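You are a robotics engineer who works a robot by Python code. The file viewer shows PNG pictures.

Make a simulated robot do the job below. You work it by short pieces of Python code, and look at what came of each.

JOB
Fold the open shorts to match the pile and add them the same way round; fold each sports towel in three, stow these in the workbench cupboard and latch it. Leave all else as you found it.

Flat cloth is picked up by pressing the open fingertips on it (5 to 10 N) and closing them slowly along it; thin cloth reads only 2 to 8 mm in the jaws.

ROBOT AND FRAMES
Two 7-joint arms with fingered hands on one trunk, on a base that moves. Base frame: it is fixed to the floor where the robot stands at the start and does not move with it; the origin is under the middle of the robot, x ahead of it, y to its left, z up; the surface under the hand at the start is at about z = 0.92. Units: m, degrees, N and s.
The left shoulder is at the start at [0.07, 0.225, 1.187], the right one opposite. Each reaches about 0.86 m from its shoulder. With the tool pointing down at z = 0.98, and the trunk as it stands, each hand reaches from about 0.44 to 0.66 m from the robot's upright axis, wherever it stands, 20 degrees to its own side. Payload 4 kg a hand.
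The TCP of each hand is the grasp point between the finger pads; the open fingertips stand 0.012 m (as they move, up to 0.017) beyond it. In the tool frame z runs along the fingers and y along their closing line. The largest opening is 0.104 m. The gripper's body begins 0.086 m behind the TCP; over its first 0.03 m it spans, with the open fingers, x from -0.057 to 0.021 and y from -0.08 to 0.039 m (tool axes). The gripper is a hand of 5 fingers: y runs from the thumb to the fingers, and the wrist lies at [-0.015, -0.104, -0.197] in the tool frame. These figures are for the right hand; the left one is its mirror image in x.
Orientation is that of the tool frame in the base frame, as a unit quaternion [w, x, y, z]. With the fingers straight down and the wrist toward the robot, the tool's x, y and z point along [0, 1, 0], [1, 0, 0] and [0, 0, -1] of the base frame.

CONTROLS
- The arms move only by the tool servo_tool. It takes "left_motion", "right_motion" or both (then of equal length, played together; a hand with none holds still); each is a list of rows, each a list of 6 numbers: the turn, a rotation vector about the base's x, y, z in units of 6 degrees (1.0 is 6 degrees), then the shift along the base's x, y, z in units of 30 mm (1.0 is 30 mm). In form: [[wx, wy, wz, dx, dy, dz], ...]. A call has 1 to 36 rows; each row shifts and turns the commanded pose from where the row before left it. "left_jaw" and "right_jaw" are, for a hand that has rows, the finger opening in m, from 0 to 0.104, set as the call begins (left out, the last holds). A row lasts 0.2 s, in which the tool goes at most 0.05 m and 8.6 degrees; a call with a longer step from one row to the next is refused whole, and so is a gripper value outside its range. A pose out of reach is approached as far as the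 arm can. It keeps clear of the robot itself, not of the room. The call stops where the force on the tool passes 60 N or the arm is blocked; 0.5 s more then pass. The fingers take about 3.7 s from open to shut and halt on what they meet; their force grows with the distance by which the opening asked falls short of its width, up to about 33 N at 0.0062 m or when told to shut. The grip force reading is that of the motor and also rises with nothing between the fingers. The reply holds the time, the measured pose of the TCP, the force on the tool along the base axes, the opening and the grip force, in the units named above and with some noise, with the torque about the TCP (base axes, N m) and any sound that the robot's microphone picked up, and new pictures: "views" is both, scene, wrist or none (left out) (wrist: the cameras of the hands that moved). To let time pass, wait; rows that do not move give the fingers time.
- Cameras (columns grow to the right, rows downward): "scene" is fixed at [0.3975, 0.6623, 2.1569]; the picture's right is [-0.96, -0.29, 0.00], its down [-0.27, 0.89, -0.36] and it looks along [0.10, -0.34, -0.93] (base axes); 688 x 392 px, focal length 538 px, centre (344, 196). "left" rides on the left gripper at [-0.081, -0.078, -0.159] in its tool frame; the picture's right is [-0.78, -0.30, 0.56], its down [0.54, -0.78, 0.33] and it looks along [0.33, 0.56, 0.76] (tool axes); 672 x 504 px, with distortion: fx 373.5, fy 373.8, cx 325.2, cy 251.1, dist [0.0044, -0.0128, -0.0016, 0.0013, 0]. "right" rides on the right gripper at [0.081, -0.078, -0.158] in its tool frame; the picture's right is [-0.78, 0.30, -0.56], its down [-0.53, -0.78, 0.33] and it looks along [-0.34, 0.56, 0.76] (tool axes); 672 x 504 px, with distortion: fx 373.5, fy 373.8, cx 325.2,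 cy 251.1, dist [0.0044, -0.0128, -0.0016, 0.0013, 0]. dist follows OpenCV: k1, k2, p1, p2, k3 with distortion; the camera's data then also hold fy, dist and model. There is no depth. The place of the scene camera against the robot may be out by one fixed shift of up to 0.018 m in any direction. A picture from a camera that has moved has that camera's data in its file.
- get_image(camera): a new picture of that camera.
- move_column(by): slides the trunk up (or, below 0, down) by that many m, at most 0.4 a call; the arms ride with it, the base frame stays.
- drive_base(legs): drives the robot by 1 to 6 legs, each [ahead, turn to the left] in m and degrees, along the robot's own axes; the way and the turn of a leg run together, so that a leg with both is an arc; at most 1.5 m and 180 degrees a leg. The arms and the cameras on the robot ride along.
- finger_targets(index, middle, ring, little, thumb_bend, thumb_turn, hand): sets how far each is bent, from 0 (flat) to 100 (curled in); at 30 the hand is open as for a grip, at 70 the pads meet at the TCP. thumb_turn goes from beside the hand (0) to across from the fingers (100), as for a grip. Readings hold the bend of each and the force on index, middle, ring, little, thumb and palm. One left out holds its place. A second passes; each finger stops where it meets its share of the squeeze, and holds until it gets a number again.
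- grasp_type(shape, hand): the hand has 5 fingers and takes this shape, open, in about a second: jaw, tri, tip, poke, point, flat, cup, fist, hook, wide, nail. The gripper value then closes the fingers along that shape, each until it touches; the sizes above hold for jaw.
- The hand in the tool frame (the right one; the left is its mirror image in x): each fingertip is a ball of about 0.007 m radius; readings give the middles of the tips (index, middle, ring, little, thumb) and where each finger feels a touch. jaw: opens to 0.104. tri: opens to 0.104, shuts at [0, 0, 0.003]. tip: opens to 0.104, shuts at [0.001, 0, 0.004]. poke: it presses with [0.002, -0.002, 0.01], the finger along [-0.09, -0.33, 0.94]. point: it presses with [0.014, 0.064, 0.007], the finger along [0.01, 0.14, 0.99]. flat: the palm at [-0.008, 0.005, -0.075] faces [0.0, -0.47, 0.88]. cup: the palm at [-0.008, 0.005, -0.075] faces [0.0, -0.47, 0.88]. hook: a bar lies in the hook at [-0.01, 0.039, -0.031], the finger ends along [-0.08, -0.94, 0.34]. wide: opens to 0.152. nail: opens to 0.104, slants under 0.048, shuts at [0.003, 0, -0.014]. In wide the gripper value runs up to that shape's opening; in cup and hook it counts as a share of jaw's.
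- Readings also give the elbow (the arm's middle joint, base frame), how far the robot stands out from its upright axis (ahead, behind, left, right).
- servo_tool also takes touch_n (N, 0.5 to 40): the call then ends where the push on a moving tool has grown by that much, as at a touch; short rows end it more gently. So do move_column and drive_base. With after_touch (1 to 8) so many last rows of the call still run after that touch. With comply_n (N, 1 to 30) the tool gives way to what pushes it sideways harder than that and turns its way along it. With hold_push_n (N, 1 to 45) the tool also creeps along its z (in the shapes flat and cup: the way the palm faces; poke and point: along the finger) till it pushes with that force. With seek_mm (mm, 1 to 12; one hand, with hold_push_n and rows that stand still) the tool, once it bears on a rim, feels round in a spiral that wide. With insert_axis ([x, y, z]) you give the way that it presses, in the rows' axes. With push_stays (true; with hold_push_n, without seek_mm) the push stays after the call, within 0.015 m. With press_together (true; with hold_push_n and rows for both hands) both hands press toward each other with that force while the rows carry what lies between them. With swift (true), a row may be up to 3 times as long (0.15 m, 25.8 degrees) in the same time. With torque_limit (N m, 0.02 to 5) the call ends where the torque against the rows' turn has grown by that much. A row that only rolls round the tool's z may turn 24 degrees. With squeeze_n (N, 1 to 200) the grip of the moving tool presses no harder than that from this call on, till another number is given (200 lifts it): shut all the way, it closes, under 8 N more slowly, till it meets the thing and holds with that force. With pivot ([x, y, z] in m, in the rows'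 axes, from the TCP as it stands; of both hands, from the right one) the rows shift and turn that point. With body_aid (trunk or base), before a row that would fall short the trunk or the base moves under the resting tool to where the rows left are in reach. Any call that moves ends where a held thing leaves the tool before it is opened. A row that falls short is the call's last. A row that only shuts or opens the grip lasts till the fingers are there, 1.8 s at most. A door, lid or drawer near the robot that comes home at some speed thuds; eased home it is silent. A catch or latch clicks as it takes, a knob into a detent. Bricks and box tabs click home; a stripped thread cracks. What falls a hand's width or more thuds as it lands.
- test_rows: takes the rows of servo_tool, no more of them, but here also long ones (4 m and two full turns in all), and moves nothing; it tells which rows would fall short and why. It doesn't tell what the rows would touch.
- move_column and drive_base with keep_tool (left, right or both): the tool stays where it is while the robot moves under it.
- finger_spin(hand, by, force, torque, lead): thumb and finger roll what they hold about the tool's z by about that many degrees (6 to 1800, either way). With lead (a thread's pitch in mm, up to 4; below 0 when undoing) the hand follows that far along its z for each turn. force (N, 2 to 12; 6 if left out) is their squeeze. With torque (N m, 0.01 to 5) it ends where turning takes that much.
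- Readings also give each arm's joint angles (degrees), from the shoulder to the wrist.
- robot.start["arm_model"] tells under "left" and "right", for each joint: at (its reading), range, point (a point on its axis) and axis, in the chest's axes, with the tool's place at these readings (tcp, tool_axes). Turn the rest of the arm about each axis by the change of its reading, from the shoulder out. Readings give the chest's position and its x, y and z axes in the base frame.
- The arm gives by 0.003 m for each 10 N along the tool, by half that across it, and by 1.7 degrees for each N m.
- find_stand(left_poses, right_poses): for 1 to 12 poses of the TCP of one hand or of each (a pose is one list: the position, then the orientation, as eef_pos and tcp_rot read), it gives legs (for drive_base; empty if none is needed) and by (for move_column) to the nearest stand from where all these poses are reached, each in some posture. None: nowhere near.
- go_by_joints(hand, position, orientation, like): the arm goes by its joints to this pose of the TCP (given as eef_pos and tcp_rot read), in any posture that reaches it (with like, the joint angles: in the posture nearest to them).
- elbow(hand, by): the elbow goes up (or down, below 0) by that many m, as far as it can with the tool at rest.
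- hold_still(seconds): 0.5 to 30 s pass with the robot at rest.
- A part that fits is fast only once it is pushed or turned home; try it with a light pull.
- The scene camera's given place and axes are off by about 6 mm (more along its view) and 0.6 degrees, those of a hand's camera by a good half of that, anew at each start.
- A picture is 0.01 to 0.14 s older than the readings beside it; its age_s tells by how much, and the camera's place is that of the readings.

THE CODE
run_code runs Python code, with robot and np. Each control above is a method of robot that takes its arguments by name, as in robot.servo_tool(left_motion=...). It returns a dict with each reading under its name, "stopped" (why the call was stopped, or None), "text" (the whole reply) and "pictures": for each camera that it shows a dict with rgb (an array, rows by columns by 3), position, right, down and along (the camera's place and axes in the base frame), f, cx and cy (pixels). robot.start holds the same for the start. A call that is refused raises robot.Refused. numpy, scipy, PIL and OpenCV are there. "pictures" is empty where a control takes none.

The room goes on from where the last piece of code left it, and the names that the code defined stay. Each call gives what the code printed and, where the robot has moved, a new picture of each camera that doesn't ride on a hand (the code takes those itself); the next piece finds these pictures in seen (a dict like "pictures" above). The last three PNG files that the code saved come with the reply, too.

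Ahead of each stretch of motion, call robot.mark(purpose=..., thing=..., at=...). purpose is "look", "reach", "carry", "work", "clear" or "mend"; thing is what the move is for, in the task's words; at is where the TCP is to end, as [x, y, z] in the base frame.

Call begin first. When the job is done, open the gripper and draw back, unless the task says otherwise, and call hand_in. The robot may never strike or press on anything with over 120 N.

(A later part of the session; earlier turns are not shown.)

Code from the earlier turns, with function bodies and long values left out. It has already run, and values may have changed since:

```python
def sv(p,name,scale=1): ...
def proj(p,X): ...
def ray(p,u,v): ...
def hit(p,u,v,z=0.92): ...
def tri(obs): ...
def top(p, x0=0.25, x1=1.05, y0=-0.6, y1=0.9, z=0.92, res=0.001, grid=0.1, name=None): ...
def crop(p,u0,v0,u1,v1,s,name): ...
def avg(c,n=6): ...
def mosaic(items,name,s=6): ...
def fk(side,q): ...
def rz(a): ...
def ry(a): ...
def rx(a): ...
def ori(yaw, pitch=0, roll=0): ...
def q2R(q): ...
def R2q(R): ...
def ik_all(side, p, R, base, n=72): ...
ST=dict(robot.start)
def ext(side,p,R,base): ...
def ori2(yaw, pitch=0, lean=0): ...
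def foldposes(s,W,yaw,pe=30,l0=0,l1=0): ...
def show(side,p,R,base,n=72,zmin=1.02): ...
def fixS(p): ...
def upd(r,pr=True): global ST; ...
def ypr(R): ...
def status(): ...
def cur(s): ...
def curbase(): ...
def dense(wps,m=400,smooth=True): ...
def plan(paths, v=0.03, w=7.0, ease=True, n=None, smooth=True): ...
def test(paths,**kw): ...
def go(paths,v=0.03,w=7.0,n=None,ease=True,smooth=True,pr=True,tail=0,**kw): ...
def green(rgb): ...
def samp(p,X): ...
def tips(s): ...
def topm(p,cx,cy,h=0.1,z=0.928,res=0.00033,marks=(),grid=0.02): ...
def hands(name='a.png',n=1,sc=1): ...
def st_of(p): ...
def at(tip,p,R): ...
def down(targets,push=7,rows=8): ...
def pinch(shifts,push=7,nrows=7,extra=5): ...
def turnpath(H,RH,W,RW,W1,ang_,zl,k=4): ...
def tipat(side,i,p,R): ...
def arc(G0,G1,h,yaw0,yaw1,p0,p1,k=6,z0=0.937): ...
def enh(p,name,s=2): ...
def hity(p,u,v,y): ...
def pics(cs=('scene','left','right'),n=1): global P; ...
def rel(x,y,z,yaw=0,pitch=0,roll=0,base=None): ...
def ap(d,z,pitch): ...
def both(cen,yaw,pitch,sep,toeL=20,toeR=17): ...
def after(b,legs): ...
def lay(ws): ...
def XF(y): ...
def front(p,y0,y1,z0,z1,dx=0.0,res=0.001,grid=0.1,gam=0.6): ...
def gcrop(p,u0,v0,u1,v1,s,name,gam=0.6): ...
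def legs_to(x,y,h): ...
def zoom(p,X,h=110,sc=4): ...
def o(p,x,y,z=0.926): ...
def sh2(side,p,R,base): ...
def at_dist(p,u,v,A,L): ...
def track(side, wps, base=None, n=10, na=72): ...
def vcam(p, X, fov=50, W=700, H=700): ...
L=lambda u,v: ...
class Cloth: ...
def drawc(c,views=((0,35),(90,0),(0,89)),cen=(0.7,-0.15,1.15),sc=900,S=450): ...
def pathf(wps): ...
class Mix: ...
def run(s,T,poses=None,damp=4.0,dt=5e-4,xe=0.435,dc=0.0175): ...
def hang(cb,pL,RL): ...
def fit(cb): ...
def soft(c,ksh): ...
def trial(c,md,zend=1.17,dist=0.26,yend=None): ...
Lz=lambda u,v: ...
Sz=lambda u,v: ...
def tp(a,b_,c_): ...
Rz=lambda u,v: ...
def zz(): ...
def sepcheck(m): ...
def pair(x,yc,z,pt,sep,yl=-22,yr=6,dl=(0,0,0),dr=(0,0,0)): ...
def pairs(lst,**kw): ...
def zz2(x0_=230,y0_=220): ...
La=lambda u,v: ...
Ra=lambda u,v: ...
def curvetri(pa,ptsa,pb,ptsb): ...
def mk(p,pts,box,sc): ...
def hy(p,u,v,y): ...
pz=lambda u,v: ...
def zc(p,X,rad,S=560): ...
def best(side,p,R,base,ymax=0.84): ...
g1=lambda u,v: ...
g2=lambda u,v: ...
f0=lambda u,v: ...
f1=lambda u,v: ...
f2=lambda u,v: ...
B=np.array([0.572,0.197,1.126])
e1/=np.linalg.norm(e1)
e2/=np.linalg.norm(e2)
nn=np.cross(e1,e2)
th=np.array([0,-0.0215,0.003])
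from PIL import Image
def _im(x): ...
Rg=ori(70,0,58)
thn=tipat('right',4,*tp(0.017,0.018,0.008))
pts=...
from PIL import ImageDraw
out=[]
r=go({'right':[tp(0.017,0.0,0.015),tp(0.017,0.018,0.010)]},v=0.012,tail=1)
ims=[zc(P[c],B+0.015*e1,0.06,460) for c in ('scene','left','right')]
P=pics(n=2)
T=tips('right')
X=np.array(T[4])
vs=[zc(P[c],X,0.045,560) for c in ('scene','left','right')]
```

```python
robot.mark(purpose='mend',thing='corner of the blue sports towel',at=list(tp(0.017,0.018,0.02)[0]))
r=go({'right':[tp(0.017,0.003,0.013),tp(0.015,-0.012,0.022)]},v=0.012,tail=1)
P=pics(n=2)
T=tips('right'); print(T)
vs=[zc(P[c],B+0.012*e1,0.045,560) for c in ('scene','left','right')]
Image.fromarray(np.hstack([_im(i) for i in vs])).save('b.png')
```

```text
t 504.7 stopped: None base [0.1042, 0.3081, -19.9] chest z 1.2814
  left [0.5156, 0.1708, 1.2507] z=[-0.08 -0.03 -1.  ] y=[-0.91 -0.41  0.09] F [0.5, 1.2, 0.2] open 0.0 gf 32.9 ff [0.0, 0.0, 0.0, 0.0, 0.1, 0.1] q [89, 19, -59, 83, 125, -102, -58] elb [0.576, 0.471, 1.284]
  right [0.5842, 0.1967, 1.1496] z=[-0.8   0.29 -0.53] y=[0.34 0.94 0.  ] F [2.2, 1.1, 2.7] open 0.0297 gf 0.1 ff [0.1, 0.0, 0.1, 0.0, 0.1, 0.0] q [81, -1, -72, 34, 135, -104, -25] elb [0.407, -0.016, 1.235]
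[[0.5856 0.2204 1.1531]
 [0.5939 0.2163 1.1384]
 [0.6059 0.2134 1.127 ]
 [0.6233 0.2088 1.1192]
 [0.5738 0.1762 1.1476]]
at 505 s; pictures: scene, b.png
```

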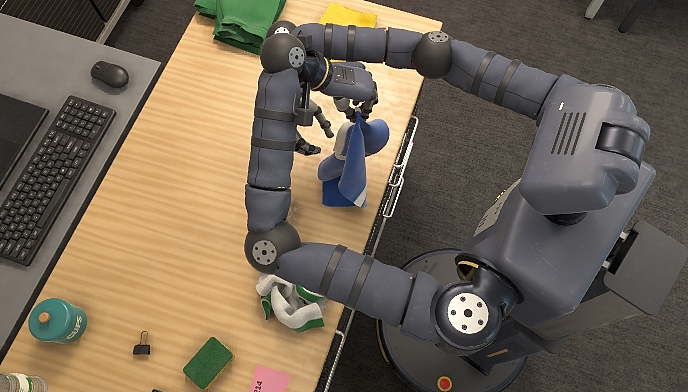

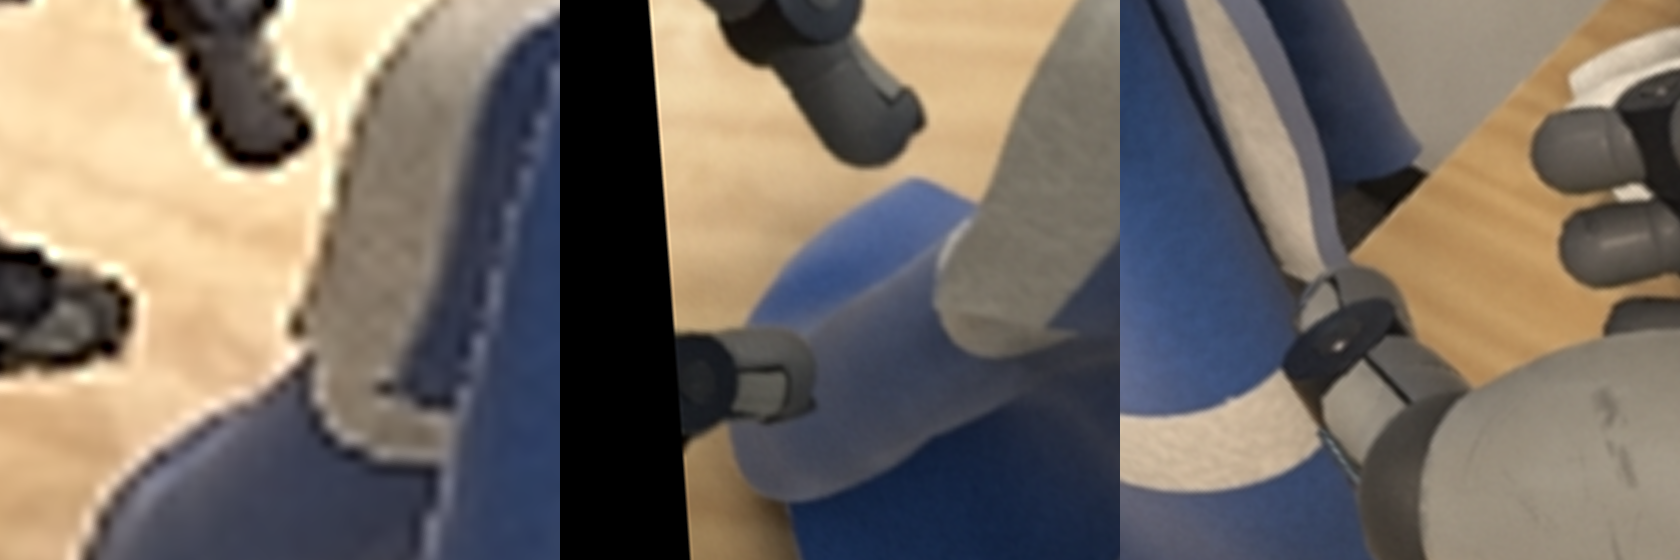

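```python
T=np.array(tips('right'))
obs={0:{4:(255,125),0:(90,305)},1:{4:(302,122),0:(215,372)},2:{4:(235,315),0:(452,150),1:(480,248)}}
vc=[]
for k,v in enumerate(vs):
    sh=[]
    for i,uv in obs[k].items():
        u=np.array(proj(v,T[i])); dist=np.dot(T[i]-v['position'],v['along'])
        d=(np.array(uv)-u)*dist/v['f']; sh.append(d); print(k,i,u.round(0),uv,(d*1000).round(1))
    d=np.mean(sh,0); w=dict(v); w['position']=np.array(v['position'])-d[0]*np.array(v['right'])-d[1]*np.array(v['down']); vc.append(w)
eL=[(380,295),(405,250),(430,195),(455,130),(478,60),(510,5)]
eR=[(222,265),(212,225),(208,180),(195,135),(170,85),(145,35),(128,0)]
print(curvetri(vc[1],eL,vc[2],eR))
print(tri([(vc[0],292,330),(vc[1],380,298)]))
```

```text
0 4 [310. 118.] (255, 125) [-8.8  1. ]
0 0 [145. 313.] (90, 305) [-8.7 -1.3]
1 4 [267. 115.] (302, 122) [5.6 1.1]
1 0 [168. 370.] (215, 372) [6.9 0.2]
2 4 [206. 355.] (235, 315) [ 4.2 -5.7]
2 0 [435. 177.] (452, 150) [ 2.6 -4.3]
2 1 [459. 277.] (480, 248) [ 3.4 -4.7]
Traceback (most recent call last):
  File "code189", line 12, in <module>
    print(curvetri(vc[1],eL,vc[2],eR))
          ~~~~~~~~^^^^^^^^^^^^^^^^^^^
  File "code153", line 8, in curvetri
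    res=[tri([pa(*a),pb(*q)]) for q in pb_]; k=int(np.argmin([x[1][0] for x in res])); print('  ',a,res[k][0].round(3),round(res[k][1][0],4))
              ~~^^^^
TypeError: 'dict' object is not callable
at 505 s; pictures: none, as the robot has not moved
```

```python
def vray(v,u,w):
    d=np.array(v['along'])+ (u-v['cx'])/v['f']*np.array(v['right'])+(w-v['cy'])/v['f']*np.array(v['down'])
    return np.array(v['position']),d/np.linalg.norm(d)
def tri2(rs):
    A=np.zeros((3,3)); b=np.zeros(3)
    for o_,d in rs:
        M=np.eye(3)-np.outer(d,d); A+=M; b+=M@o_
    X=np.linalg.solve(A,b)
    return X,[float(np.linalg.norm(np.cross(X-o_,d))) for o_,d in rs]
def ctri(va,pa,vb,pb,pr=True):
    pb=np.array(pb,float); t=np.linspace(0,len(pb)-1,200); q=np.c_[np.interp(t,range(len(pb)),pb[:,0]),np.interp(t,range(len(pb)),pb[:,1])]
    out=[]
    for a in pa:
        res=[tri2([vray(va,*a),vray(vb,*x)]) for x in q]; k=int(np.argmin([x[1][0] for x in res]))
        out.append(res[k][0])
        if pr: print(a,q[k].round(0),res[k][0].round(4),round(res[k][1][0],4))
    return np.array(out)
E=ctri(vc[1],eL,vc[2],eR+[] )
eR2=[(245,320),(235,295)]+eR
E=ctri(vc[1],eL,vc[2],eR2)
print(tri2([vray(vc[0],292,330),vray(vc[1],380,298)]))
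for X in E: print(((X-B)@np.array([e1,e2,nn]).T).round(4))
print('thumb',((T[4]-B)@np.array([e1,e2,nn]).T).round(4))
```

```text
(380, 295) [222. 265.] [0.5583 0.1976 1.1274] 0.0019
(405, 250) [212. 225.] [0.5568 0.1946 1.14  ] 0.0
(430, 195) [189. 124.] [0.5547 0.1934 1.1625] 0.0
(455, 130) [154.  53.] [0.5526 0.1894 1.1781] 0.0
(478, 60) [128.   0.] [0.5518 0.1849 1.1903] 0.0011
(510, 5) [128.   0.] [0.5513 0.1807 1.1944] 0.0046
(380, 295) [237. 299.] [0.5597 0.1965 1.1209] 0.0
(405, 250) [212. 226.] [0.5568 0.1946 1.1399] 0.0
(430, 195) [189. 124.] [0.5547 0.1934 1.1625] 0.0
(455, 130) [154.  53.] [0.5526 0.1894 1.178 ] 0.0
(478, 60) [128.   0.] [0.5518 0.1849 1.1903] 0.0011
(510, 5) [128.   0.] [0.5513 0.1807 1.1944] 0.0046
(array([0.55976797, 0.19697049, 1.11993659]), [0.00029865894124921706, 0.0002986589412492604])
[-0.0032  0.0127  0.0029]
[0.0148 0.0108 0.0098]
[0.0362 0.0076 0.0167]
[0.0501 0.0051 0.0245]
[0.0606 0.0021 0.0318]
[0.0634 0.0007 0.0368]
thumb [ 0.0144 -0.0114  0.0238]
at 505 s; pictures: none, as the robot has not moved
```

```python
def tq(X): return (np.array(X)-Rg@np.array(th),Rg)
r=go({'right':[tq((0.557,0.179,1.142)),tq((0.539,0.185,1.138))]},v=0.010,tail=1)
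P=pics(n=2)
T=np.array(tips('right')); print(T)
vs=[zc(P[c],T[4]+[0.003,0.012,0],0.045,560) for c in ('scene','left','right')]
Image.fromarray(np.hstack([_im(i) for i in vs])).save('b.png')
```

```text
t 506.6 stopped: None base [0.1042, 0.3081, -19.9] chest z 1.2822
  left [0.5156, 0.1709, 1.2506] z=[-0.08 -0.03 -1.  ] y=[-0.91 -0.41  0.09] F [0.2, 1.3, 0.1] open 0.0 gf 33.3 ff [0.0, 0.0, 0.0, 0.1, 0.0, 0.0] q [88, 19, -59, 83, 125, -102, -58] elb [0.576, 0.471, 1.284]
  right [0.549, 0.2046, 1.1392] z=[-0.8   0.29 -0.53] y=[0.34 0.94 0.  ] F [-0.2, -0.9, 1.1] open 0.0297 gf 0.1 ff [0.0, 0.0, 0.0, 0.0, 0.1, 0.0] q [77, 7, -73, 53, 136, -97, -19] elb [0.388, -0.058, 1.214]
[[0.5502 0.2283 1.1427]
 [0.5585 0.2243 1.128 ]
 [0.5705 0.2215 1.1165]
 [0.588  0.217  1.1088]
 [0.5392 0.1847 1.1378]]
at 508 s; pictures: scene, b.png
```

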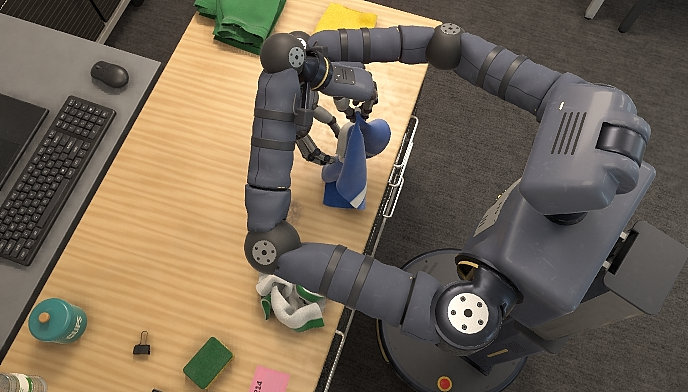

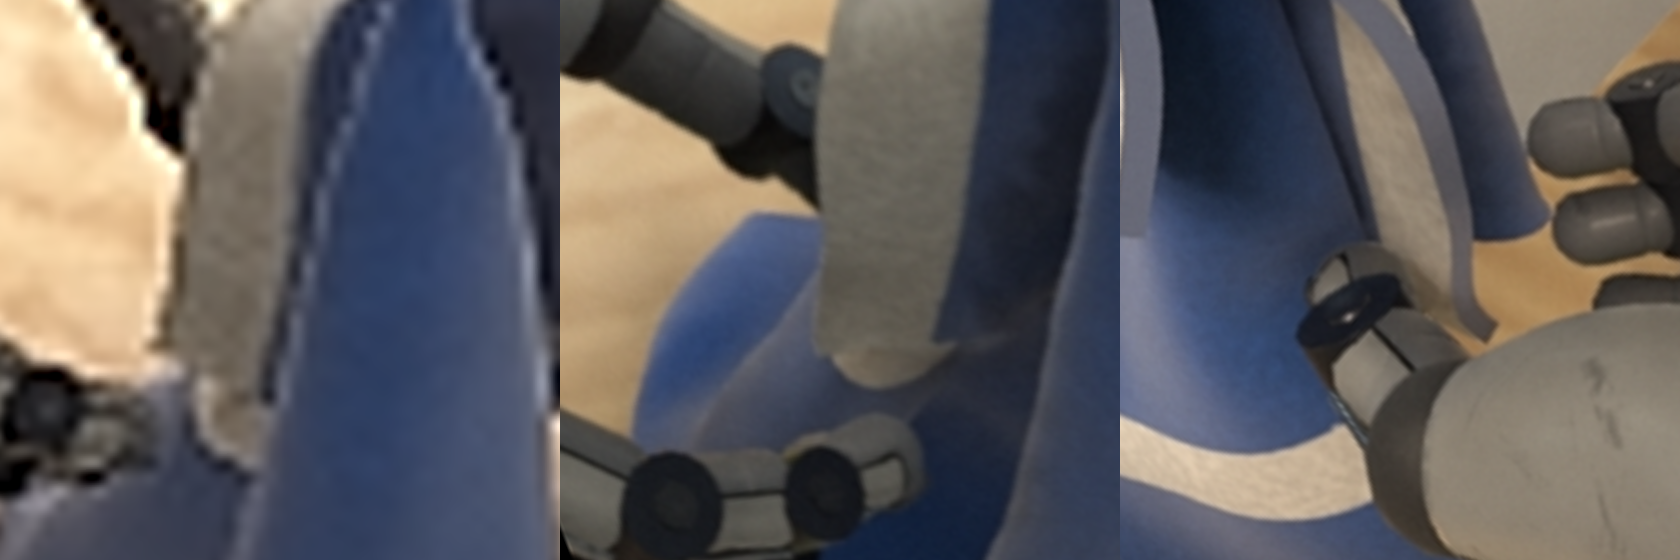

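```python
p,R=cur('right')
robot.mark(purpose='reach',thing='corner of the blue sports towel',at=list(p))
r=go({'right':[(p+np.array([-0.004,0,0])-0.008*Rg[:,1],Rg)]},n=6,ease=False,tail=3,right_jaw=0.0)
P=pics(n=2)
T=np.array(tips('right')); print(T)
vs=[zc(P[c],cur('right')[0],0.045,560) for c in ('scene','left','right')]
Image.fromarray(np.hstack([_im(i) for i in vs])).save('b.png')
hands('a.png')
```

```text
t 510.0 stopped: None base [0.1042, 0.3081, -19.9] chest z 1.2822
  left [0.5156, 0.1708, 1.2507] z=[-0.08 -0.03 -1.  ] y=[-0.91 -0.41  0.09] F [0.4, 1.2, 0.2] open 0.0 gf 32.8 ff [0.0, 0.1, 0.0, 0.0, 0.0, 0.0] q [88, 19, -59, 83, 125, -102, -58] elb [0.576, 0.471, 1.284]
  right [0.5422, 0.1964, 1.139] z=[-0.79  0.29 -0.53] y=[ 0.34  0.94 -0.  ] F [0.3, 1.0, 1.5] open 0.0 gf 33.2 ff [0.0, 0.1, 0.1, 0.0, 0.0, 0.0] q [76, 10, -73, 57, 136, -96, -18] elb [0.381, -0.072, 1.212]
[[0.5367 0.2025 1.1428]
 [0.5445 0.1993 1.1258]
 [0.5545 0.1915 1.116 ]
 [0.5729 0.1878 1.1102]
 [0.5372 0.1919 1.1369]]
at 511 s; pictures: scene, b.png, a.png
```

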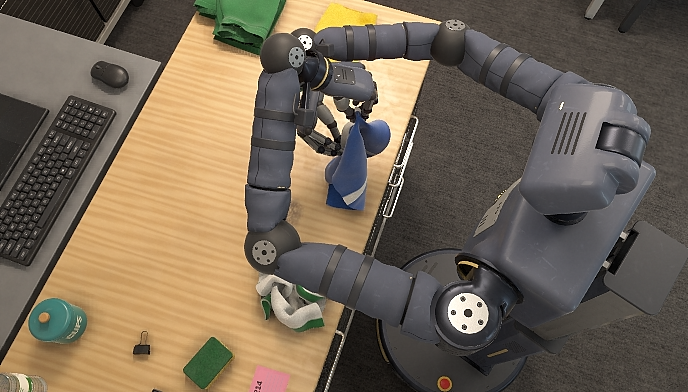

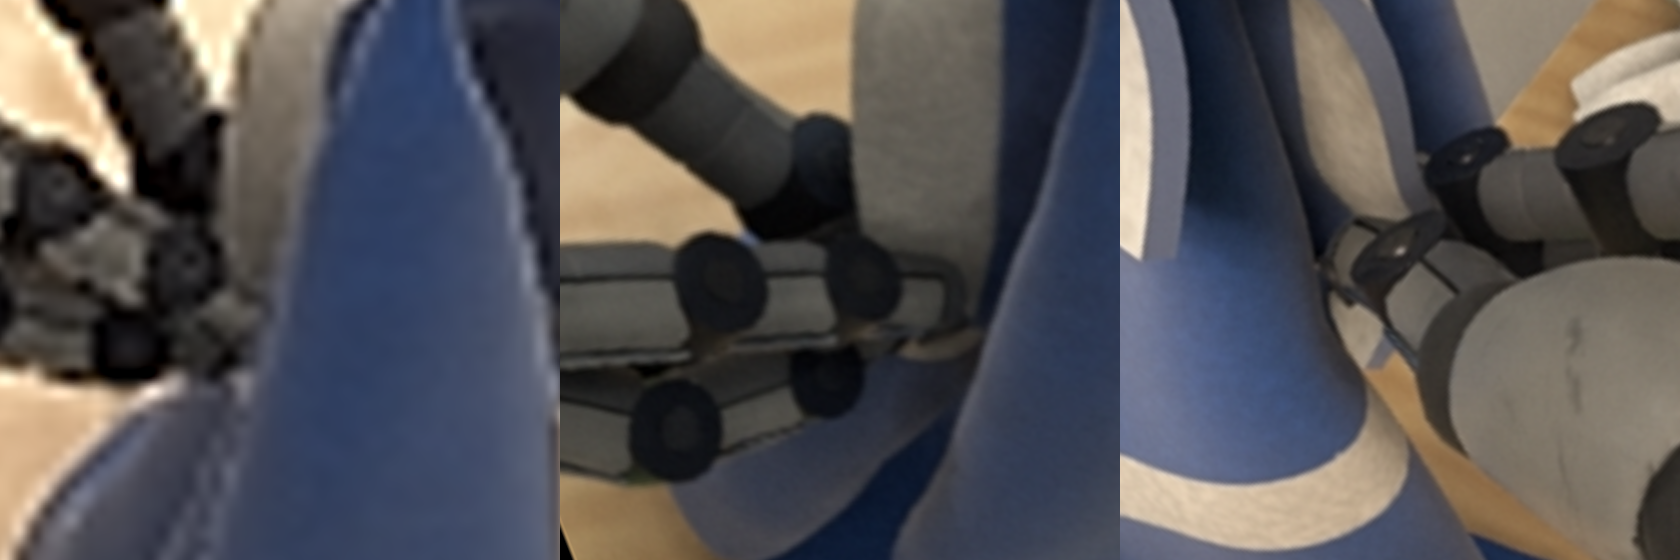

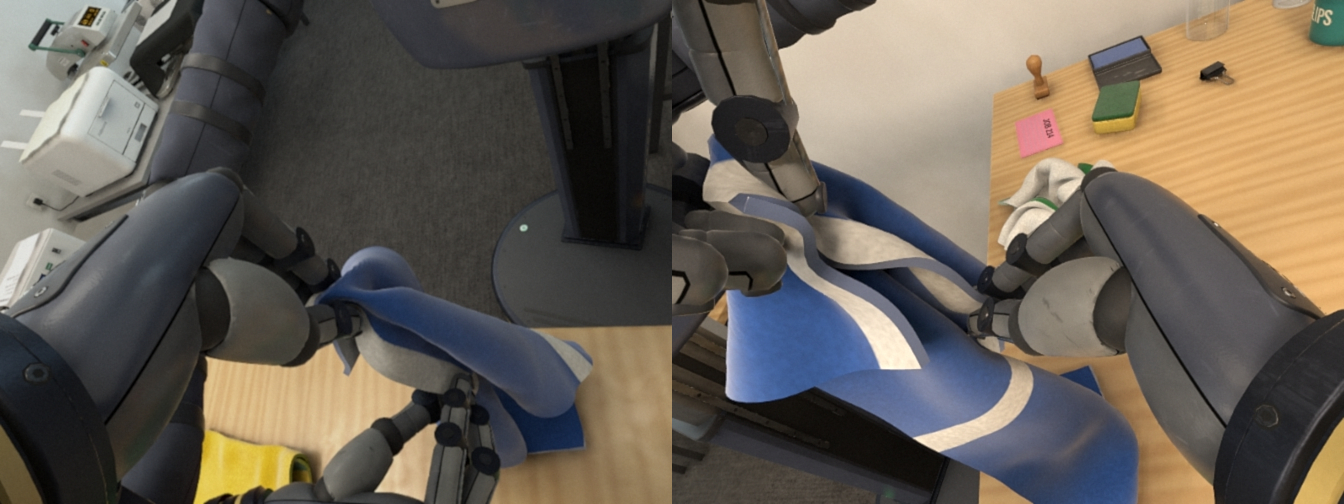

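```python
print(curbase(), ST.get('chest_position') if hasattr(ST,'get') else None)
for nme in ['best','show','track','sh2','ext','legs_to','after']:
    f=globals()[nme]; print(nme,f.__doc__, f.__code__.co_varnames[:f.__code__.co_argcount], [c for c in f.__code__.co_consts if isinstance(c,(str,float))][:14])
b=(-0.18,0.15,0)
try:
    print(best('right',np.array([0.30,0.29,1.21]),ori(80,0,-25),b))
except Exception as e: print('err',e)
try:
    print(show('right',np.array([0.30,0.29,1.21]),ori(80,0,-25),b))
except Exception as e: print('err',e)
print(list(ST.keys()))
```

```text
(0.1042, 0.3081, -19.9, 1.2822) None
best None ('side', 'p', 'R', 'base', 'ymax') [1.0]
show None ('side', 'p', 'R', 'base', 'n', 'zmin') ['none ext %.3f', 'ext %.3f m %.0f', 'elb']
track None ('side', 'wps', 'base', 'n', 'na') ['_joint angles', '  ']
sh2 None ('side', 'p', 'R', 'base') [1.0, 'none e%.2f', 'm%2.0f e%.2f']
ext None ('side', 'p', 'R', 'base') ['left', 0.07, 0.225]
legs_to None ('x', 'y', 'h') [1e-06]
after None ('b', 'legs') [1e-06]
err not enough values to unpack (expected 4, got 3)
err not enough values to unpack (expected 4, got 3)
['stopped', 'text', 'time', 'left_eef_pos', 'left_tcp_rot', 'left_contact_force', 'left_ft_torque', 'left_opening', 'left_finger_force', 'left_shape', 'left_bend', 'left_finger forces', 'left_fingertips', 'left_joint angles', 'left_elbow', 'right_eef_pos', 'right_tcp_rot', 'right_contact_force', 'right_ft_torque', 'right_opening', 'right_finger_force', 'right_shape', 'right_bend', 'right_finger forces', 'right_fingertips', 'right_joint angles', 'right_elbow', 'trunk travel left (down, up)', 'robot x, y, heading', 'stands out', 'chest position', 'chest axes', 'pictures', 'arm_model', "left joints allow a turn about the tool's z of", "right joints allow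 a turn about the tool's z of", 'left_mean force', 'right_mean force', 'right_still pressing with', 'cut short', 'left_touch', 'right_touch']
at 511 s; pictures: none, as the robot has not moved
```

```python
for b,(hx,hy_),yaw in [((-0.18,0.15,0,1.282),(0.30,0.29),80),((-0.18,0.15,0,1.282),(0.32,0.33),65),((-0.15,0.15,0,1.282),(0.33,0.33),60),((-0.12,0.12,0,1.282),(0.36,0.28),55),((-0.05,0.12,0,1.282),(0.42,0.28),35),((0.0,0.12,0,1.282),(0.45,0.28),25)]:
    print(b,hx,hy_,yaw)
    print('  R',[ (ro,sh2('right',np.array([hx,hy_,1.21]),ori(yaw,0,ro),b)) for ro in (0,-25,-45)])
    for dy in (0,-20):
        print('  L',dy,[ (ro,sh2('left',np.array([hx,hy_,0.98]),ori(yaw+dy,0,ro),b)) for ro in (-30,-50,-70,-90)])
print(best('left',np.array([0.32,0.33,0.98]),ori(65,0,-60),(-0.18,0.15,0,1.282)))
show('left',np.array([0.32,0.33,0.98]),ori(65,0,-60),(-0.18,0.15,0,1.282))
```

```text
(-0.18, 0.15, 0, 1.282) 0.3 0.29 80
  R [(0, 'm33 e0.50'), (-25, 'm33 e0.44'), (-45, 'm30 e0.40')]
  L 0 [(-30, 'm13 e0.36'), (-50, 'm10 e0.34'), (-70, 'm 8 e0.36'), (-90, 'm 1 e0.40')]
  L -20 [(-30, 'm10 e0.32'), (-50, 'm13 e0.30'), (-70, 'm18 e0.32'), (-90, 'm15 e0.38')]
(-0.18, 0.15, 0, 1.282) 0.32 0.33 65
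  R [(0, 'm25 e0.52'), (-25, 'm21 e0.48'), (-45, 'm16 e0.46')]
  L 0 [(-30, 'm12 e0.33'), (-50, 'm15 e0.31'), (-70, 'm19 e0.33'), (-90, 'm15 e0.38')]
  L -20 [(-30, 'm15 e0.31'), (-50, 'm14 e0.31'), (-70, 'm19 e0.33'), (-90, 'm29 e0.38')]
(-0.15, 0.15, 0, 1.282) 0.33 0.33 60
  R [(0, 'm26 e0.50'), (-25, 'm20 e0.47'), (-45, 'm13 e0.46')]
  L 0 [(-30, 'm14 e0.31'), (-50, 'm11 e0.29'), (-70, 'm16 e0.32'), (-90, 'm18 e0.37')]
  L -20 [(-30, 'm11 e0.29'), (-50, 'm11 e0.29'), (-70, 'm18 e0.33'), (-90, 'm29 e0.38')]
(-0.12, 0.12, 0, 1.282) 0.36 0.28 55
  R [(0, 'm29 e0.48'), (-25, 'm21 e0.46'), (-45, 'm14 e0.45')]
  L 0 [(-30, 'm14 e0.31'), (-50, 'm11 e0.29'), (-70, 'm16 e0.32'), (-90, 'm20 e0.37')]
  L -20 [(-30, 'm12 e0.30'), (-50, 'm12 e0.30'), (-70, 'm19 e0.33'), (-90, 'm30 e0.38')]
(-0.05, 0.12, 0, 1.282) 0.42 0.28 35
  R [(0, 'm26 e0.47'), (-25, 'm14 e0.48'), (-45, 'm 4 e0.50')]
  L 0 [(-30, 'm10 e0.29'), (-50, 'm11 e0.29'), (-70, 'm17 e0.32'), (-90, 'm29 e0.38')]
  L -20 [(-30, 'm13 e0.30'), (-50, 'm18 e0.32'), (-70, 'm26 e0.36'), (-90, 'm37 e0.41')]
(0.0, 0.12, 0, 1.282) 0.45 0.28 25
  R [(0, 'm24 e0.46'), (-25, 'm10 e0.49'), (-45, 'none e0.52')]
  L 0 [(-30, 'm 8 e0.28'), (-50, 'm10 e0.29'), (-70, 'm18 e0.33'), (-90, 'm30 e0.38')]
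  L -20 [(-30, 'm13 e0.30'), (-50, 'm19 e0.33'), (-70, 'm29 e0.38'), (-90, 'm40 e0.43')]
(np.float64(16.25327224195172), array([  6.58064793,  36.26513597, -44.4390268 , 127.74672776,
       -31.58964203, -79.46734364, 141.25532231]), array([-0.06437226,  0.55891203,  1.01108585]), array([0.11430191, 0.31072594, 1.06560962]))
left [0.32 0.33 0.98] ext 0.318 m 14 [ 13.  41. -52. 128. 150.  83. -33.] elb [-0.04  0.58  1.03]
left [0.32 0.33 0.98] ext 0.318 m 16 [ 13.  41. -52. 128. -30. -83. 147.] elb [-0.04  0.58  1.03]
at 511 s; pictures: none, as the robot has not moved
```

```python
L1=[((0.445,0.19,1.22),ori(-115,5))]
R1=[((0.545,0.19,1.235),ori(68,0,28))]
L2=[((0.43,0.215,1.19),ori(-95,5)),((0.40,0.30,1.22),ori(-70,8)),((0.40,0.44,1.22),ori(-20,0,-25))]
R2=[((0.54,0.19,1.27),ori(66,0,10)),((0.53,0.19,1.28),ori(65,0,0)),((0.52,0.19,1.28),ori(65,0,-5))]
m=plan({'left':L1+L2,'right':R1+R2},v=0.03,w=7.5)
print({k:len(v) for k,v in m.items()})
t=robot.test_rows(**m); print(t['text'][:700])
try: print(sepcheck(m))
except Exception as e: print(e)
```

```text
{'left_motion': 21, 'right_motion': 21}
left hand would fall short: row 11, 12, 13, 14, 15, 16, 17, 18, 19, 20, 21 (row 11: joint 4 at its end (1 is at the shoulder); short by 0.011 m and 3.0 degrees; the last pose is in reach with the trunk moved by -0.1 m; with body_aid the robot looks for a place from which the rows are in reach)
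left fingertips at the last pose, as now bent (base frame): [[0.405, 0.429, 1.217], [0.405, 0.446, 1.213], [0.409, 0.464, 1.208], [0.417, 0.48, 1.213], [0.391, 0.437, 1.218]]
right fingertips at the last pose, as now bent (base frame): [[0.515, 0.197, 1.275], [0.531, 0.188, 1.275], [0.544, 0.179, 1.282], [0.557, 0.175, 1.296], [0.517, 0.185, 1.276]]
[0.11  0.096 0.085 0.085 0.09  0.098 0.109 0.124 0.137 0.145 0.156 0.169
 0.183 0.192 0.203 0.215 0.23  0.246 0.263 0.277 0.284]
None
at 511 s; pictures: scene
```

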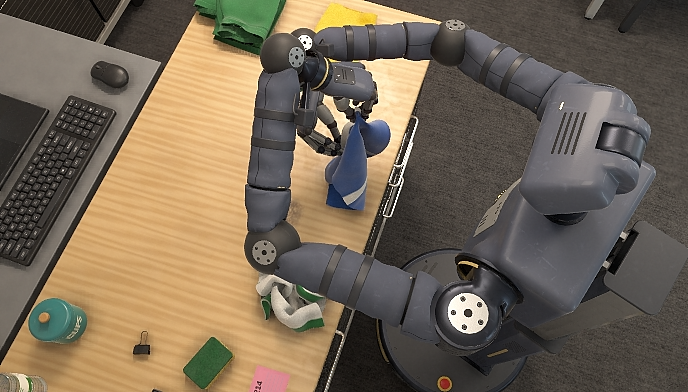

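```python
L2=[((0.43,0.21,1.20),ori(-105,5)),((0.46,0.26,1.19),ori(-97,0,-10)),((0.55,0.32,1.14),ori(-60,0,-35)),((0.61,0.35,1.08),ori(-10,0,-65))]
R2=[((0.545,0.17,1.28),ori(62,0,15)),((0.53,0.11,1.37),ori(50,12,0)),((0.52,0.06,1.45),ori(35,28,-10)),((0.51,0.05,1.47),ori(30,35,-15))]
m=plan({'left':L1+L2,'right':R1+R2},v=0.035,w=8)
print({k:len(v) for k,v in m.items()})
t=robot.test_rows(**m); print(t['text'][:900])
b=curbase()
track('left',L1+L2,b); track('right',R1+R2,b)
print(legs_to(-0.03,0.12,-2))
```

```text
{'left_motion': 25, 'right_motion': 25}
every row is in reach
left fingertips at the last pose, as now bent (base frame): [[0.617, 0.34, 1.083], [0.613, 0.351, 1.07], [0.612, 0.361, 1.055], [0.617, 0.378, 1.046], [0.601, 0.346, 1.082]]
right fingertips at the last pose, as now bent (base frame): [[0.512, 0.059, 1.467], [0.52, 0.044, 1.47], [0.523, 0.028, 1.477], [0.524, 0.015, 1.492], [0.508, 0.048, 1.464]]
   (array([0.47, 0.18, 1.23]), 33, [89, 29, -63, 104, 121, -82, -36], array([0.58, 0.53, 1.28]))
   (array([0.45, 0.19, 1.22]), 24, [87, 36, -62, 120, 108, -73, -9], array([0.57, 0.57, 1.28]))
   (array([0.43, 0.2 , 1.21]), 18, [86, 38, -62, 126, 104, -71, -1], array([0.57, 0.58, 1.27]))
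   (array([0.43, 0.21, 1.2 ]), 14, [85, 41, -61, 130, 100, -70, 6], array([0.56, 0.6 , 1.27]))
   (array([0.44, 0.23, 1.2 ]), 15, [84, 45, -61, 129, 104, -72, 7], array([0.55, 0.62, 1.27]))
   (array([0.46, 0.26, 1.19]), 17, [84, 50, -62, 127, 109, -74, 5], array([0.54, 0.65, 1.27]))
   (array([0.5 , 0.29, 1.17]), 20, [76, 62, -62, 124, 112, -66, 8], array([0.5 , 0.71, 1.25]))
   (array([0.55, 0.32, 1.14]), 25, [66, 71, -60, 119, 114, -59, 12], array([0.46, 0.74, 1.24]))
   (array([0.58, 0.34, 1.11]), 22, [76, 84, -88, 122, 125, -28, 12], array([0.41, 0.78, 1.27]))
   (array([0.61, 0.35, 1.08]), 18, [76, 87, -104, 126, 113, 2, 34], array([0.39, 0.79, 1.27]))
   (array([0.54, 0.19, 1.19]), 27, [86, 15, -75, 68, 134, -88, -17], array([ 0.38, -0.1 ,  1.27]))
   (array([0.54, 0.19, 1.23]), 31, [93, 19, -74, 77, 128, -84, -15], array([ 0.36, -0.12,  1.31]))
   (array([0.55, 0.18, 1.26]), 34, [97, 21, -73, 82, 125, -81, -12], array([ 0.35, -0.13,  1.33]))
   (array([0.55, 0.17, 1.28]), 36, [101, 24, -73, 86, 122, -79, -10], array([ 0.34, -0.14,  1.35]))
   (array([0.54, 0.14, 1.32]), 43, [108, 33, -74, 93, 120, -72, -6], array([ 0.3 , -0.17,  1.38]))
   (array([0.53, 0.11, 1.37]), 44, [116, 41, -77, 99, 120, -66, -4], array([ 0.24, -0.2 ,  1.4 ]))
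   (array([0.52, 0.08, 1.42]), 42, [124, 47, -81, 102, 118, -60, -2], array([ 0.2 , -0.21,  1.42]))
   (array([0.52, 0.06, 1.45]), 38, [131, 53, -85, 106, 112, -53, 5], array([ 0.16, -0.22,  1.42]))
   (array([0.52, 0.05, 1.46]), 36, [134, 55, -86, 108, 109, -51, 6], array([ 0.14, -0.22,  1.43]))
   (array([0.51, 0.05, 1.47]), 32, [135, 57, -87, 112, 105, -48, 9], array([ 0.13, -0.22,  1.42]))
[[0, np.float64(130.9)], [np.float64(0.597), np.float64(247.0)]]
at 511 s; pictures: scene
```

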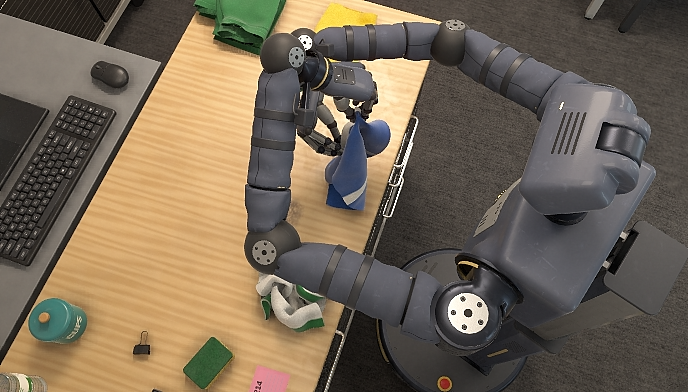

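```python
robot.mark(purpose='carry',thing='blue sports towel',at=[0.51,0.05,1.47])
r=go({'left':L1,'right':R1},v=0.025,w=8,ease=False)
L2=[((0.435,0.205,1.205),ori(-108,5)),((0.425,0.22,1.195),ori(-102,5)),((0.46,0.27,1.19),ori(-92,0,-12)),((0.55,0.32,1.14),ori(-60,0,-35))]
R2=[((0.545,0.185,1.25),ori(66,0,22)),((0.545,0.165,1.285),ori(60,3,12)),((0.53,0.11,1.375),ori(48,16,0)),((0.51,0.05,1.47),ori(30,35,-15))]
r=go({'left':L2,'right':R2},n=20,left_jaw=0.04,tail=1)
hands('a.png')
```

```text
t 512.5 stopped: None base [0.1042, 0.3081, -19.9] chest z 1.2813
  left [0.4448, 0.1909, 1.2211] z=[-0.03 -0.08 -1.  ] y=[-0.42 -0.9   0.09] F [2.4, 0.1, 1.4] open 0.0 gf 32.7 ff [0.0, 0.1, 0.1, 0.0, 0.0, 0.1] q [88, 36, -62, 120, 109, -72, -9] elb [0.569, 0.57, 1.28]
  right [0.5437, 0.1908, 1.235] z=[-0.43  0.17 -0.89] y=[ 0.37  0.93 -0.  ] F [-2.0, 0.9, 0.2] open 0.0 gf 33.0 ff [0.0, 0.1, 0.0, 0.0, 0.0, 0.1] q [91, 18, -69, 77, 124, -86, -14] elb [0.365, -0.113, 1.294]
t 517.3 stopped: None base [0.1042, 0.3081, -19.9] chest z 1.2815
  left [0.5503, 0.3191, 1.1386] z=[-0.5  -0.29 -0.82] y=[ 0.5  -0.87  0.01] F [-2.0, 0.8, 2.8] open 0.0413 gf 0.1 ff [0.0, 0.0, 0.0, 0.0, 0.0, 0.0] q [69, 72, -64, 119, 115, -57, 11] elb [0.462, 0.744, 1.246]
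  right [0.5111, 0.0495, 1.4703] z=[ 0.6   0.11 -0.79] y=[0.64 0.54 0.55] F [-1.4, 0.0, 1.5] open 0.0 gf 32.8 ff [0.0, 0.0, 0.0, 0.0, 0.0, 0.0] q [112, 52, -58, 111, 94, -62, 12] elb [0.188, -0.23, 1.374]
at 519 s; pictures: scene, a.png
```

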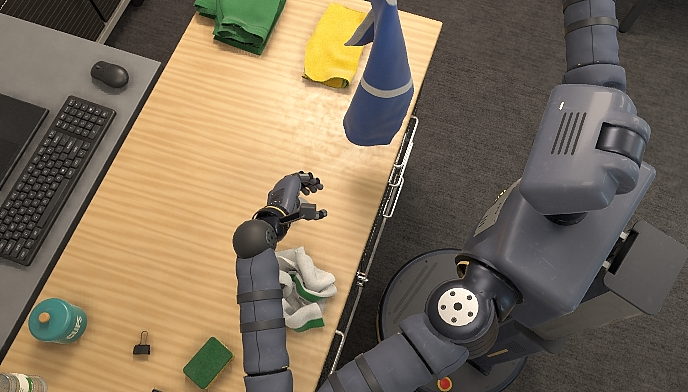

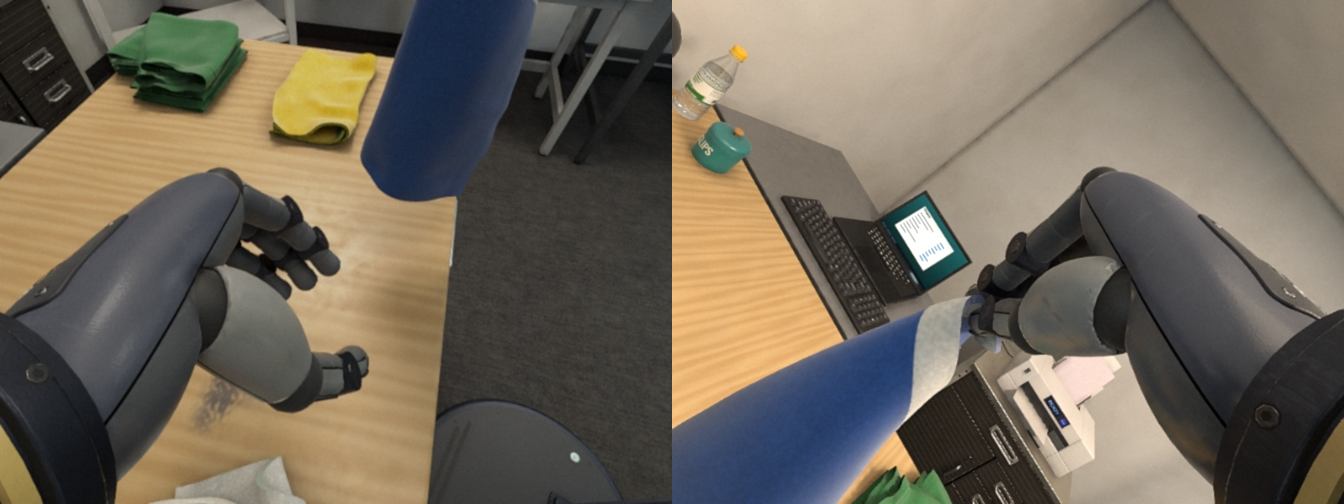

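```python
P=pics(n=3)
im=Image.fromarray(P['scene']['rgb']).crop((310,0,450,160)).resize((840,960),Image.BICUBIC); im.save('b.png')
for z in (1.20,1.23,1.26): print(hit(P['scene'],345,44,z))
print(proj(P['scene'],cur('right')[0]))
```

```text
[ 0.60464984 -0.01035691  1.2       ]
[0.59818679 0.01120199 1.23      ]
[0.59172374 0.03276088 1.26      ]
[390.05706679 -17.00757737]
at 522 s; pictures: b.png
```

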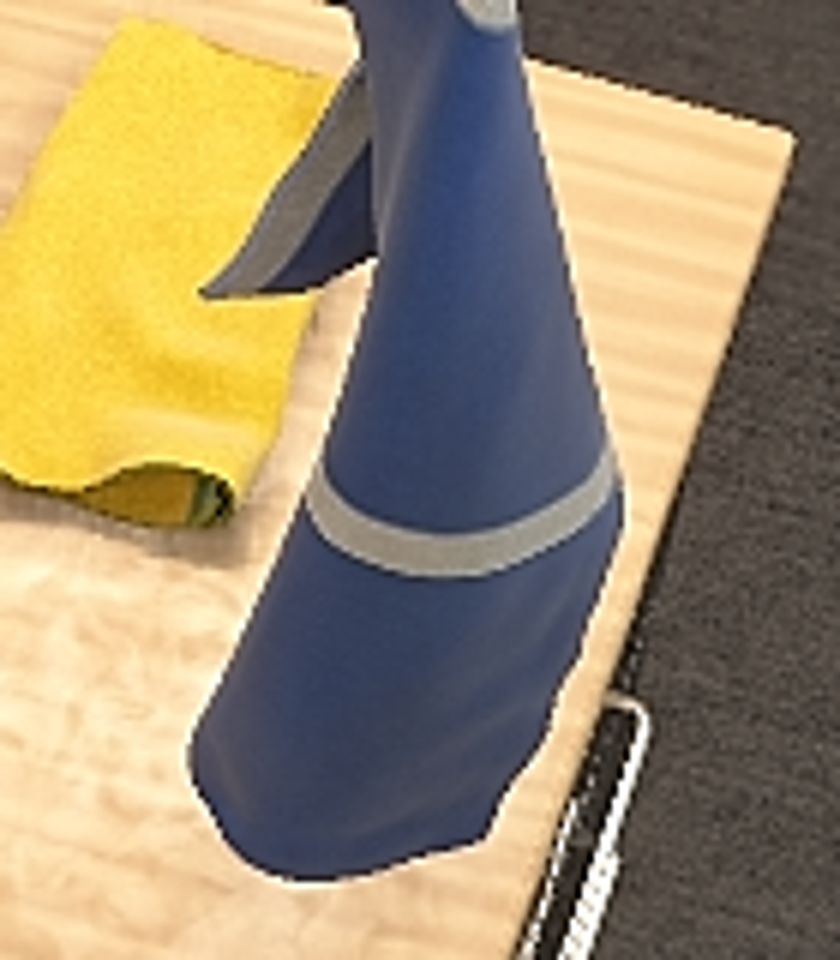

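```python
Rs=[((0.51,0.04,1.40),ori(10,25,-15)),((0.565,0.09,1.31),ori(-10,12,-15)),((0.65,0.17,1.25),ori(-25,5,-15)),((0.735,0.26,1.22),ori(-35,0,-15))]
Ls=[((0.62,0.38,1.14),ori(-56,0,-40)),((0.70,0.42,1.12),ori(-52,0,-46)),((0.76,0.43,1.10),ori(-48,0,-52)),((0.81,0.42,1.08),ori(-45,0,-56))]
m=plan({'left':Ls,'right':Rs},v=0.028,w=8)
print({k:len(v) for k,v in m.items()})
t=robot.test_rows(**m); print(t['text'][:900])
b=curbase()
track('left',Ls,b); print(); track('right',Rs,b)
for yaw in (-10,-25,-35,-45):
    print(yaw,[ (pt,ro,sh2('right',np.array([0.735,0.26,1.22]),ori(yaw,pt,ro),b)) for pt in (0,15) for ro in (0,-15)])
print([ (yaw,sh2('left',np.array([0.74,0.26,0.99]),ori(yaw,0,-60),b)) for yaw in (0,-20,-45,-70,-90)])
```

```text
{'left_motion': 19, 'right_motion': 19}
right hand would fall short: row 17, 18, 19 (row 17: the arm would meet the robot's body; short by 0.017 m and 2.0 degrees; no clear posture reaches the last pose from here; it does with the tool turned by [25.0, -17.0, 0.0] degrees about the base axes; with body_aid the robot looks for a place from which the rows are in reach)
left fingertips at the last pose, as now bent (base frame): [[0.824, 0.396, 1.083], [0.831, 0.403, 1.069], [0.84, 0.411, 1.058], [0.854, 0.423, 1.051], [0.788, 0.438, 1.079]]
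right fingertips at the last pose, as now bent (base frame): [[0.742, 0.262, 1.213], [0.731, 0.248, 1.217], [0.72, 0.239, 1.226], [0.715, 0.228, 1.242], [0.731, 0.262, 1.216]]
   (array([0.58, 0.35, 1.14]), 31, [68, 74, -63, 113, 121, -60, 4], array([0.45, 0.75, 1.25]))
   (array([0.6 , 0.37, 1.14]), 37, [72, 75, -69, 106, 127, -61, -2], array([0.45, 0.76, 1.26]))
   (array([0.64, 0.39, 1.14]), 31, [78, 74, -76, 98, 133, -63, -8], array([0.45, 0.75, 1.26]))
   (array([0.67, 0.41, 1.13]), 26, [82, 72, -83, 89, 138, -66, -14], array([0.46, 0.75, 1.27]))
   (array([0.7 , 0.42, 1.12]), 21, [84, 69, -87, 79, 143, -68, -19], array([0.48, 0.73, 1.27]))
   (array([0.73, 0.43, 1.11]), 21, [77, 65, -80, 70, 143, -72, -20], array([0.49, 0.72, 1.25]))
   (array([0.75, 0.43, 1.1 ]), 22, [73, 61, -74, 61, 142, -76, -21], array([0.5 , 0.7 , 1.24]))
   (array([0.77, 0.43, 1.1 ]), 23, [72, 56, -70, 52, 141, -80, -22], array([0.52, 0.68, 1.22]))
   (array([0.79, 0.43, 1.09]), 25, [71, 50, -68, 41, 139, -83, -24], array([0.53, 0.65, 1.22]))
   (array([0.81, 0.42, 1.08]), 25, [73, 43, -66, 27, 137, -88, -27], array([0.55, 0.61, 1.21]))

   (array([0.51, 0.04, 1.45]), 28, [112, 51, -58, 116, 86, -70, 23], array([ 0.2 , -0.23,  1.37]))
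   (array([0.51, 0.04, 1.42]), 24, [120, 51, -69, 120, 81, -74, 34], array([ 0.19, -0.22,  1.4 ]))
   (array([0.51, 0.04, 1.38]), 22, [125, 48, -79, 122, 78, -78, 46], array([ 0.19, -0.21,  1.42]))
   (array([0.54, 0.06, 1.35]), 25, [126, 38, -85, 119, 74, -85, 58], array([ 0.24, -0.18,  1.44]))
   (array([0.56, 0.09, 1.31]), 25, [125, 26, -90, 111, 74, -90, 68], array([ 0.29, -0.13,  1.45]))
   (array([0.6 , 0.12, 1.28]), 24, [124, 16, -96, 102, 75, -91, 74], array([ 0.32, -0.08,  1.46]))
   (array([0.63, 0.15, 1.26]), 24, [123, 4, -100, 88, 78, -91, 77], array([ 0.36, -0.03,  1.46]))
   (array([0.67, 0.19, 1.24]), 17, [118, -6, -100, 71, 78, -94, 76], array([0.38, 0.03, 1.43]))
   (array([0.7 , 0.22, 1.23]), 4, [111, -19, -95, 50, 71, -98, 70], array([0.41, 0.09, 1.39]))
   None
-10 [(0, 0, 'm12 e0.58'), (0, -15, 'm 1 e0.61'), (15, 0, 'm17 e0.54'), (15, -15, 'm10 e0.56')]
-25 [(0, 0, 'm 6 e0.60'), (0, -15, 'none e0.64'), (15, 0, 'm10 e0.56'), (15, -15, 'm 1 e0.59')]
-35 [(0, 0, 'm 2 e0.61'), (0, -15, 'none e0.65'), (15, 0, 'm 4 e0.58'), (15, -15, 'none e0.62')]
-45 [(0, 0, 'none e0.63'), (0, -15, 'none e0.67'), (15, 0, 'none e0.60'), (15, -15, 'none e0.64')]
[(0, 'm44 e0.44'), (-20, 'm60 e0.50'), (-45, 'm47 e0.58'), (-70, 'none e0.66'), (-90, 'none e0.71')]
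at 522 s; pictures: scene
```

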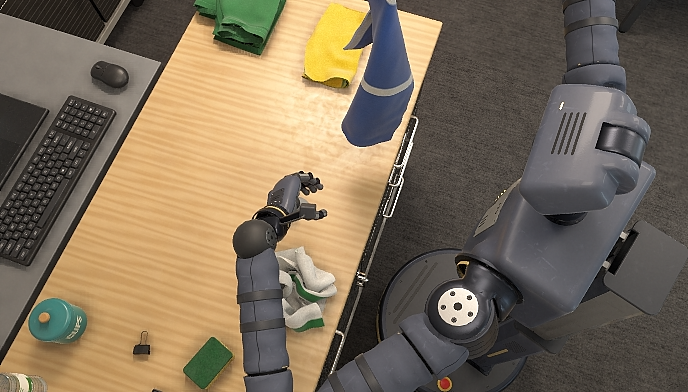

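```python
for uv in [(343,125),(358,146),(391,139),(413,83)]: print(uv,[hit(P['scene'],*uv,z).round(3) for z in (1.0,1.05)])
Rs=[((0.495,-0.015,1.41),ori(8,25,-15)),((0.53,0.04,1.32),ori(-8,12,-12)),((0.59,0.13,1.25),ori(-20,4,-10)),((0.655,0.225,1.22),ori(-28,0,-8))]
Ls=[((0.60,0.37,1.14),ori(-55,0,-40)),((0.66,0.40,1.12),ori(-48,0,-46)),((0.70,0.41,1.10),ori(-42,0,-52)),((0.73,0.40,1.085),ori(-38,0,-56))]
m=plan({'left':Ls,'right':Rs},v=0.028,w=8)
print({k:len(v) for k,v in m.items()})
t=robot.test_rows(**m); print(t['text'][:500])
track('left',Ls,b); print(); track('right',Rs,b)
```

```text
(343, 125) [array([0.584, 0.074, 1.   ]), array([0.576, 0.1  , 1.05 ])]
(358, 146) [array([0.533, 0.117, 1.   ]), array([0.527, 0.142, 1.05 ])]
(391, 139) [array([0.463, 0.077, 1.   ]), array([0.46 , 0.103, 1.05 ])]
(413, 83) [array([ 0.451, -0.091,  1.   ]), array([ 0.448, -0.058,  1.05 ])]
{'left_motion': 19, 'right_motion': 19}
every row is in reach
left fingertips at the last pose, as now bent (base frame): [[0.747, 0.378, 1.088], [0.753, 0.385, 1.074], [0.761, 0.394, 1.063], [0.773, 0.409, 1.056], [0.706, 0.415, 1.084]]
right fingertips at the last pose, as now bent (base frame): [[0.662, 0.229, 1.214], [0.652, 0.213, 1.215], [0.643, 0.201, 1.223], [0.638, 0.189, 1.238], [0.651, 0.227, 1.216]]
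   (array([0.57, 0.34, 1.14]), 29, [66, 74, -61, 115, 120, -59, 7], array([0.45, 0.75, 1.25]))
   (array([0.59, 0.36, 1.14]), 33, [68, 76, -64, 111, 125, -59, 2], array([0.44, 0.76, 1.25]))
   (array([0.61, 0.38, 1.14]), 35, [71, 76, -69, 106, 129, -60, -2], array([0.44, 0.76, 1.26]))
   (array([0.64, 0.39, 1.13]), 31, [73, 76, -73, 100, 133, -59, -6], array([0.44, 0.76, 1.26]))
   (array([0.66, 0.4 , 1.12]), 27, [74, 75, -77, 94, 137, -59, -9], array([0.45, 0.76, 1.26]))
   (array([0.68, 0.41, 1.11]), 24, [74, 74, -79, 90, 140, -59, -12], array([0.45, 0.75, 1.26]))
   (array([0.69, 0.41, 1.1 ]), 20, [74, 73, -81, 86, 144, -58, -14], array([0.46, 0.75, 1.25]))
   (array([0.71, 0.41, 1.1 ]), 23, [64, 71, -69, 82, 141, -60, -12], array([0.46, 0.74, 1.23]))
   (array([0.72, 0.41, 1.09]), 21, [64, 69, -70, 79, 143, -59, -13], array([0.47, 0.74, 1.23]))
   (array([0.73, 0.4 , 1.09]), 25, [57, 66, -61, 77, 139, -60, -10], array([0.47, 0.73, 1.21]))

   (array([0.5 , 0.01, 1.45]), 29, [116, 57, -62, 115, 91, -68, 18], array([ 0.16, -0.24,  1.37]))
   (array([ 0.5 , -0.01,  1.42]), 26, [113, 57, -59, 118, 83, -78, 26], array([ 0.17, -0.24,  1.37]))
   (array([ 0.5 , -0.01,  1.39]), 23, [114, 54, -63, 121, 78, -85, 36], array([ 0.18, -0.23,  1.37]))
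   (array([0.51, 0.01, 1.36]), 23, [117, 48, -73, 121, 75, -89, 49], array([ 0.21, -0.21,  1.4 ]))
   (array([0.53, 0.04, 1.32]), 22, [119, 39, -81, 118, 74, -93, 61], array([ 0.25, -0.19,  1.42]))
   (array([0.55, 0.07, 1.29]), 23, [121, 30, -88, 114, 74, -92, 71], array([ 0.28, -0.15,  1.43]))
   (array([0.58, 0.11, 1.26]), 24, [121, 20, -94, 106, 76, -91, 78], array([ 0.32, -0.11,  1.44]))
   (array([0.6 , 0.15, 1.24]), 26, [122, 10, -99, 97, 80, -89, 83], array([ 0.34, -0.06,  1.45]))
   (array([0.63, 0.19, 1.23]), 25, [119, 2, -99, 86, 81, -90, 85], array([ 0.37, -0.02,  1.44]))
   (array([0.66, 0.22, 1.22]), 16, [114, -7, -95, 73, 78, -94, 83], array([0.39, 0.03, 1.41]))
at 522 s; pictures: scene
```

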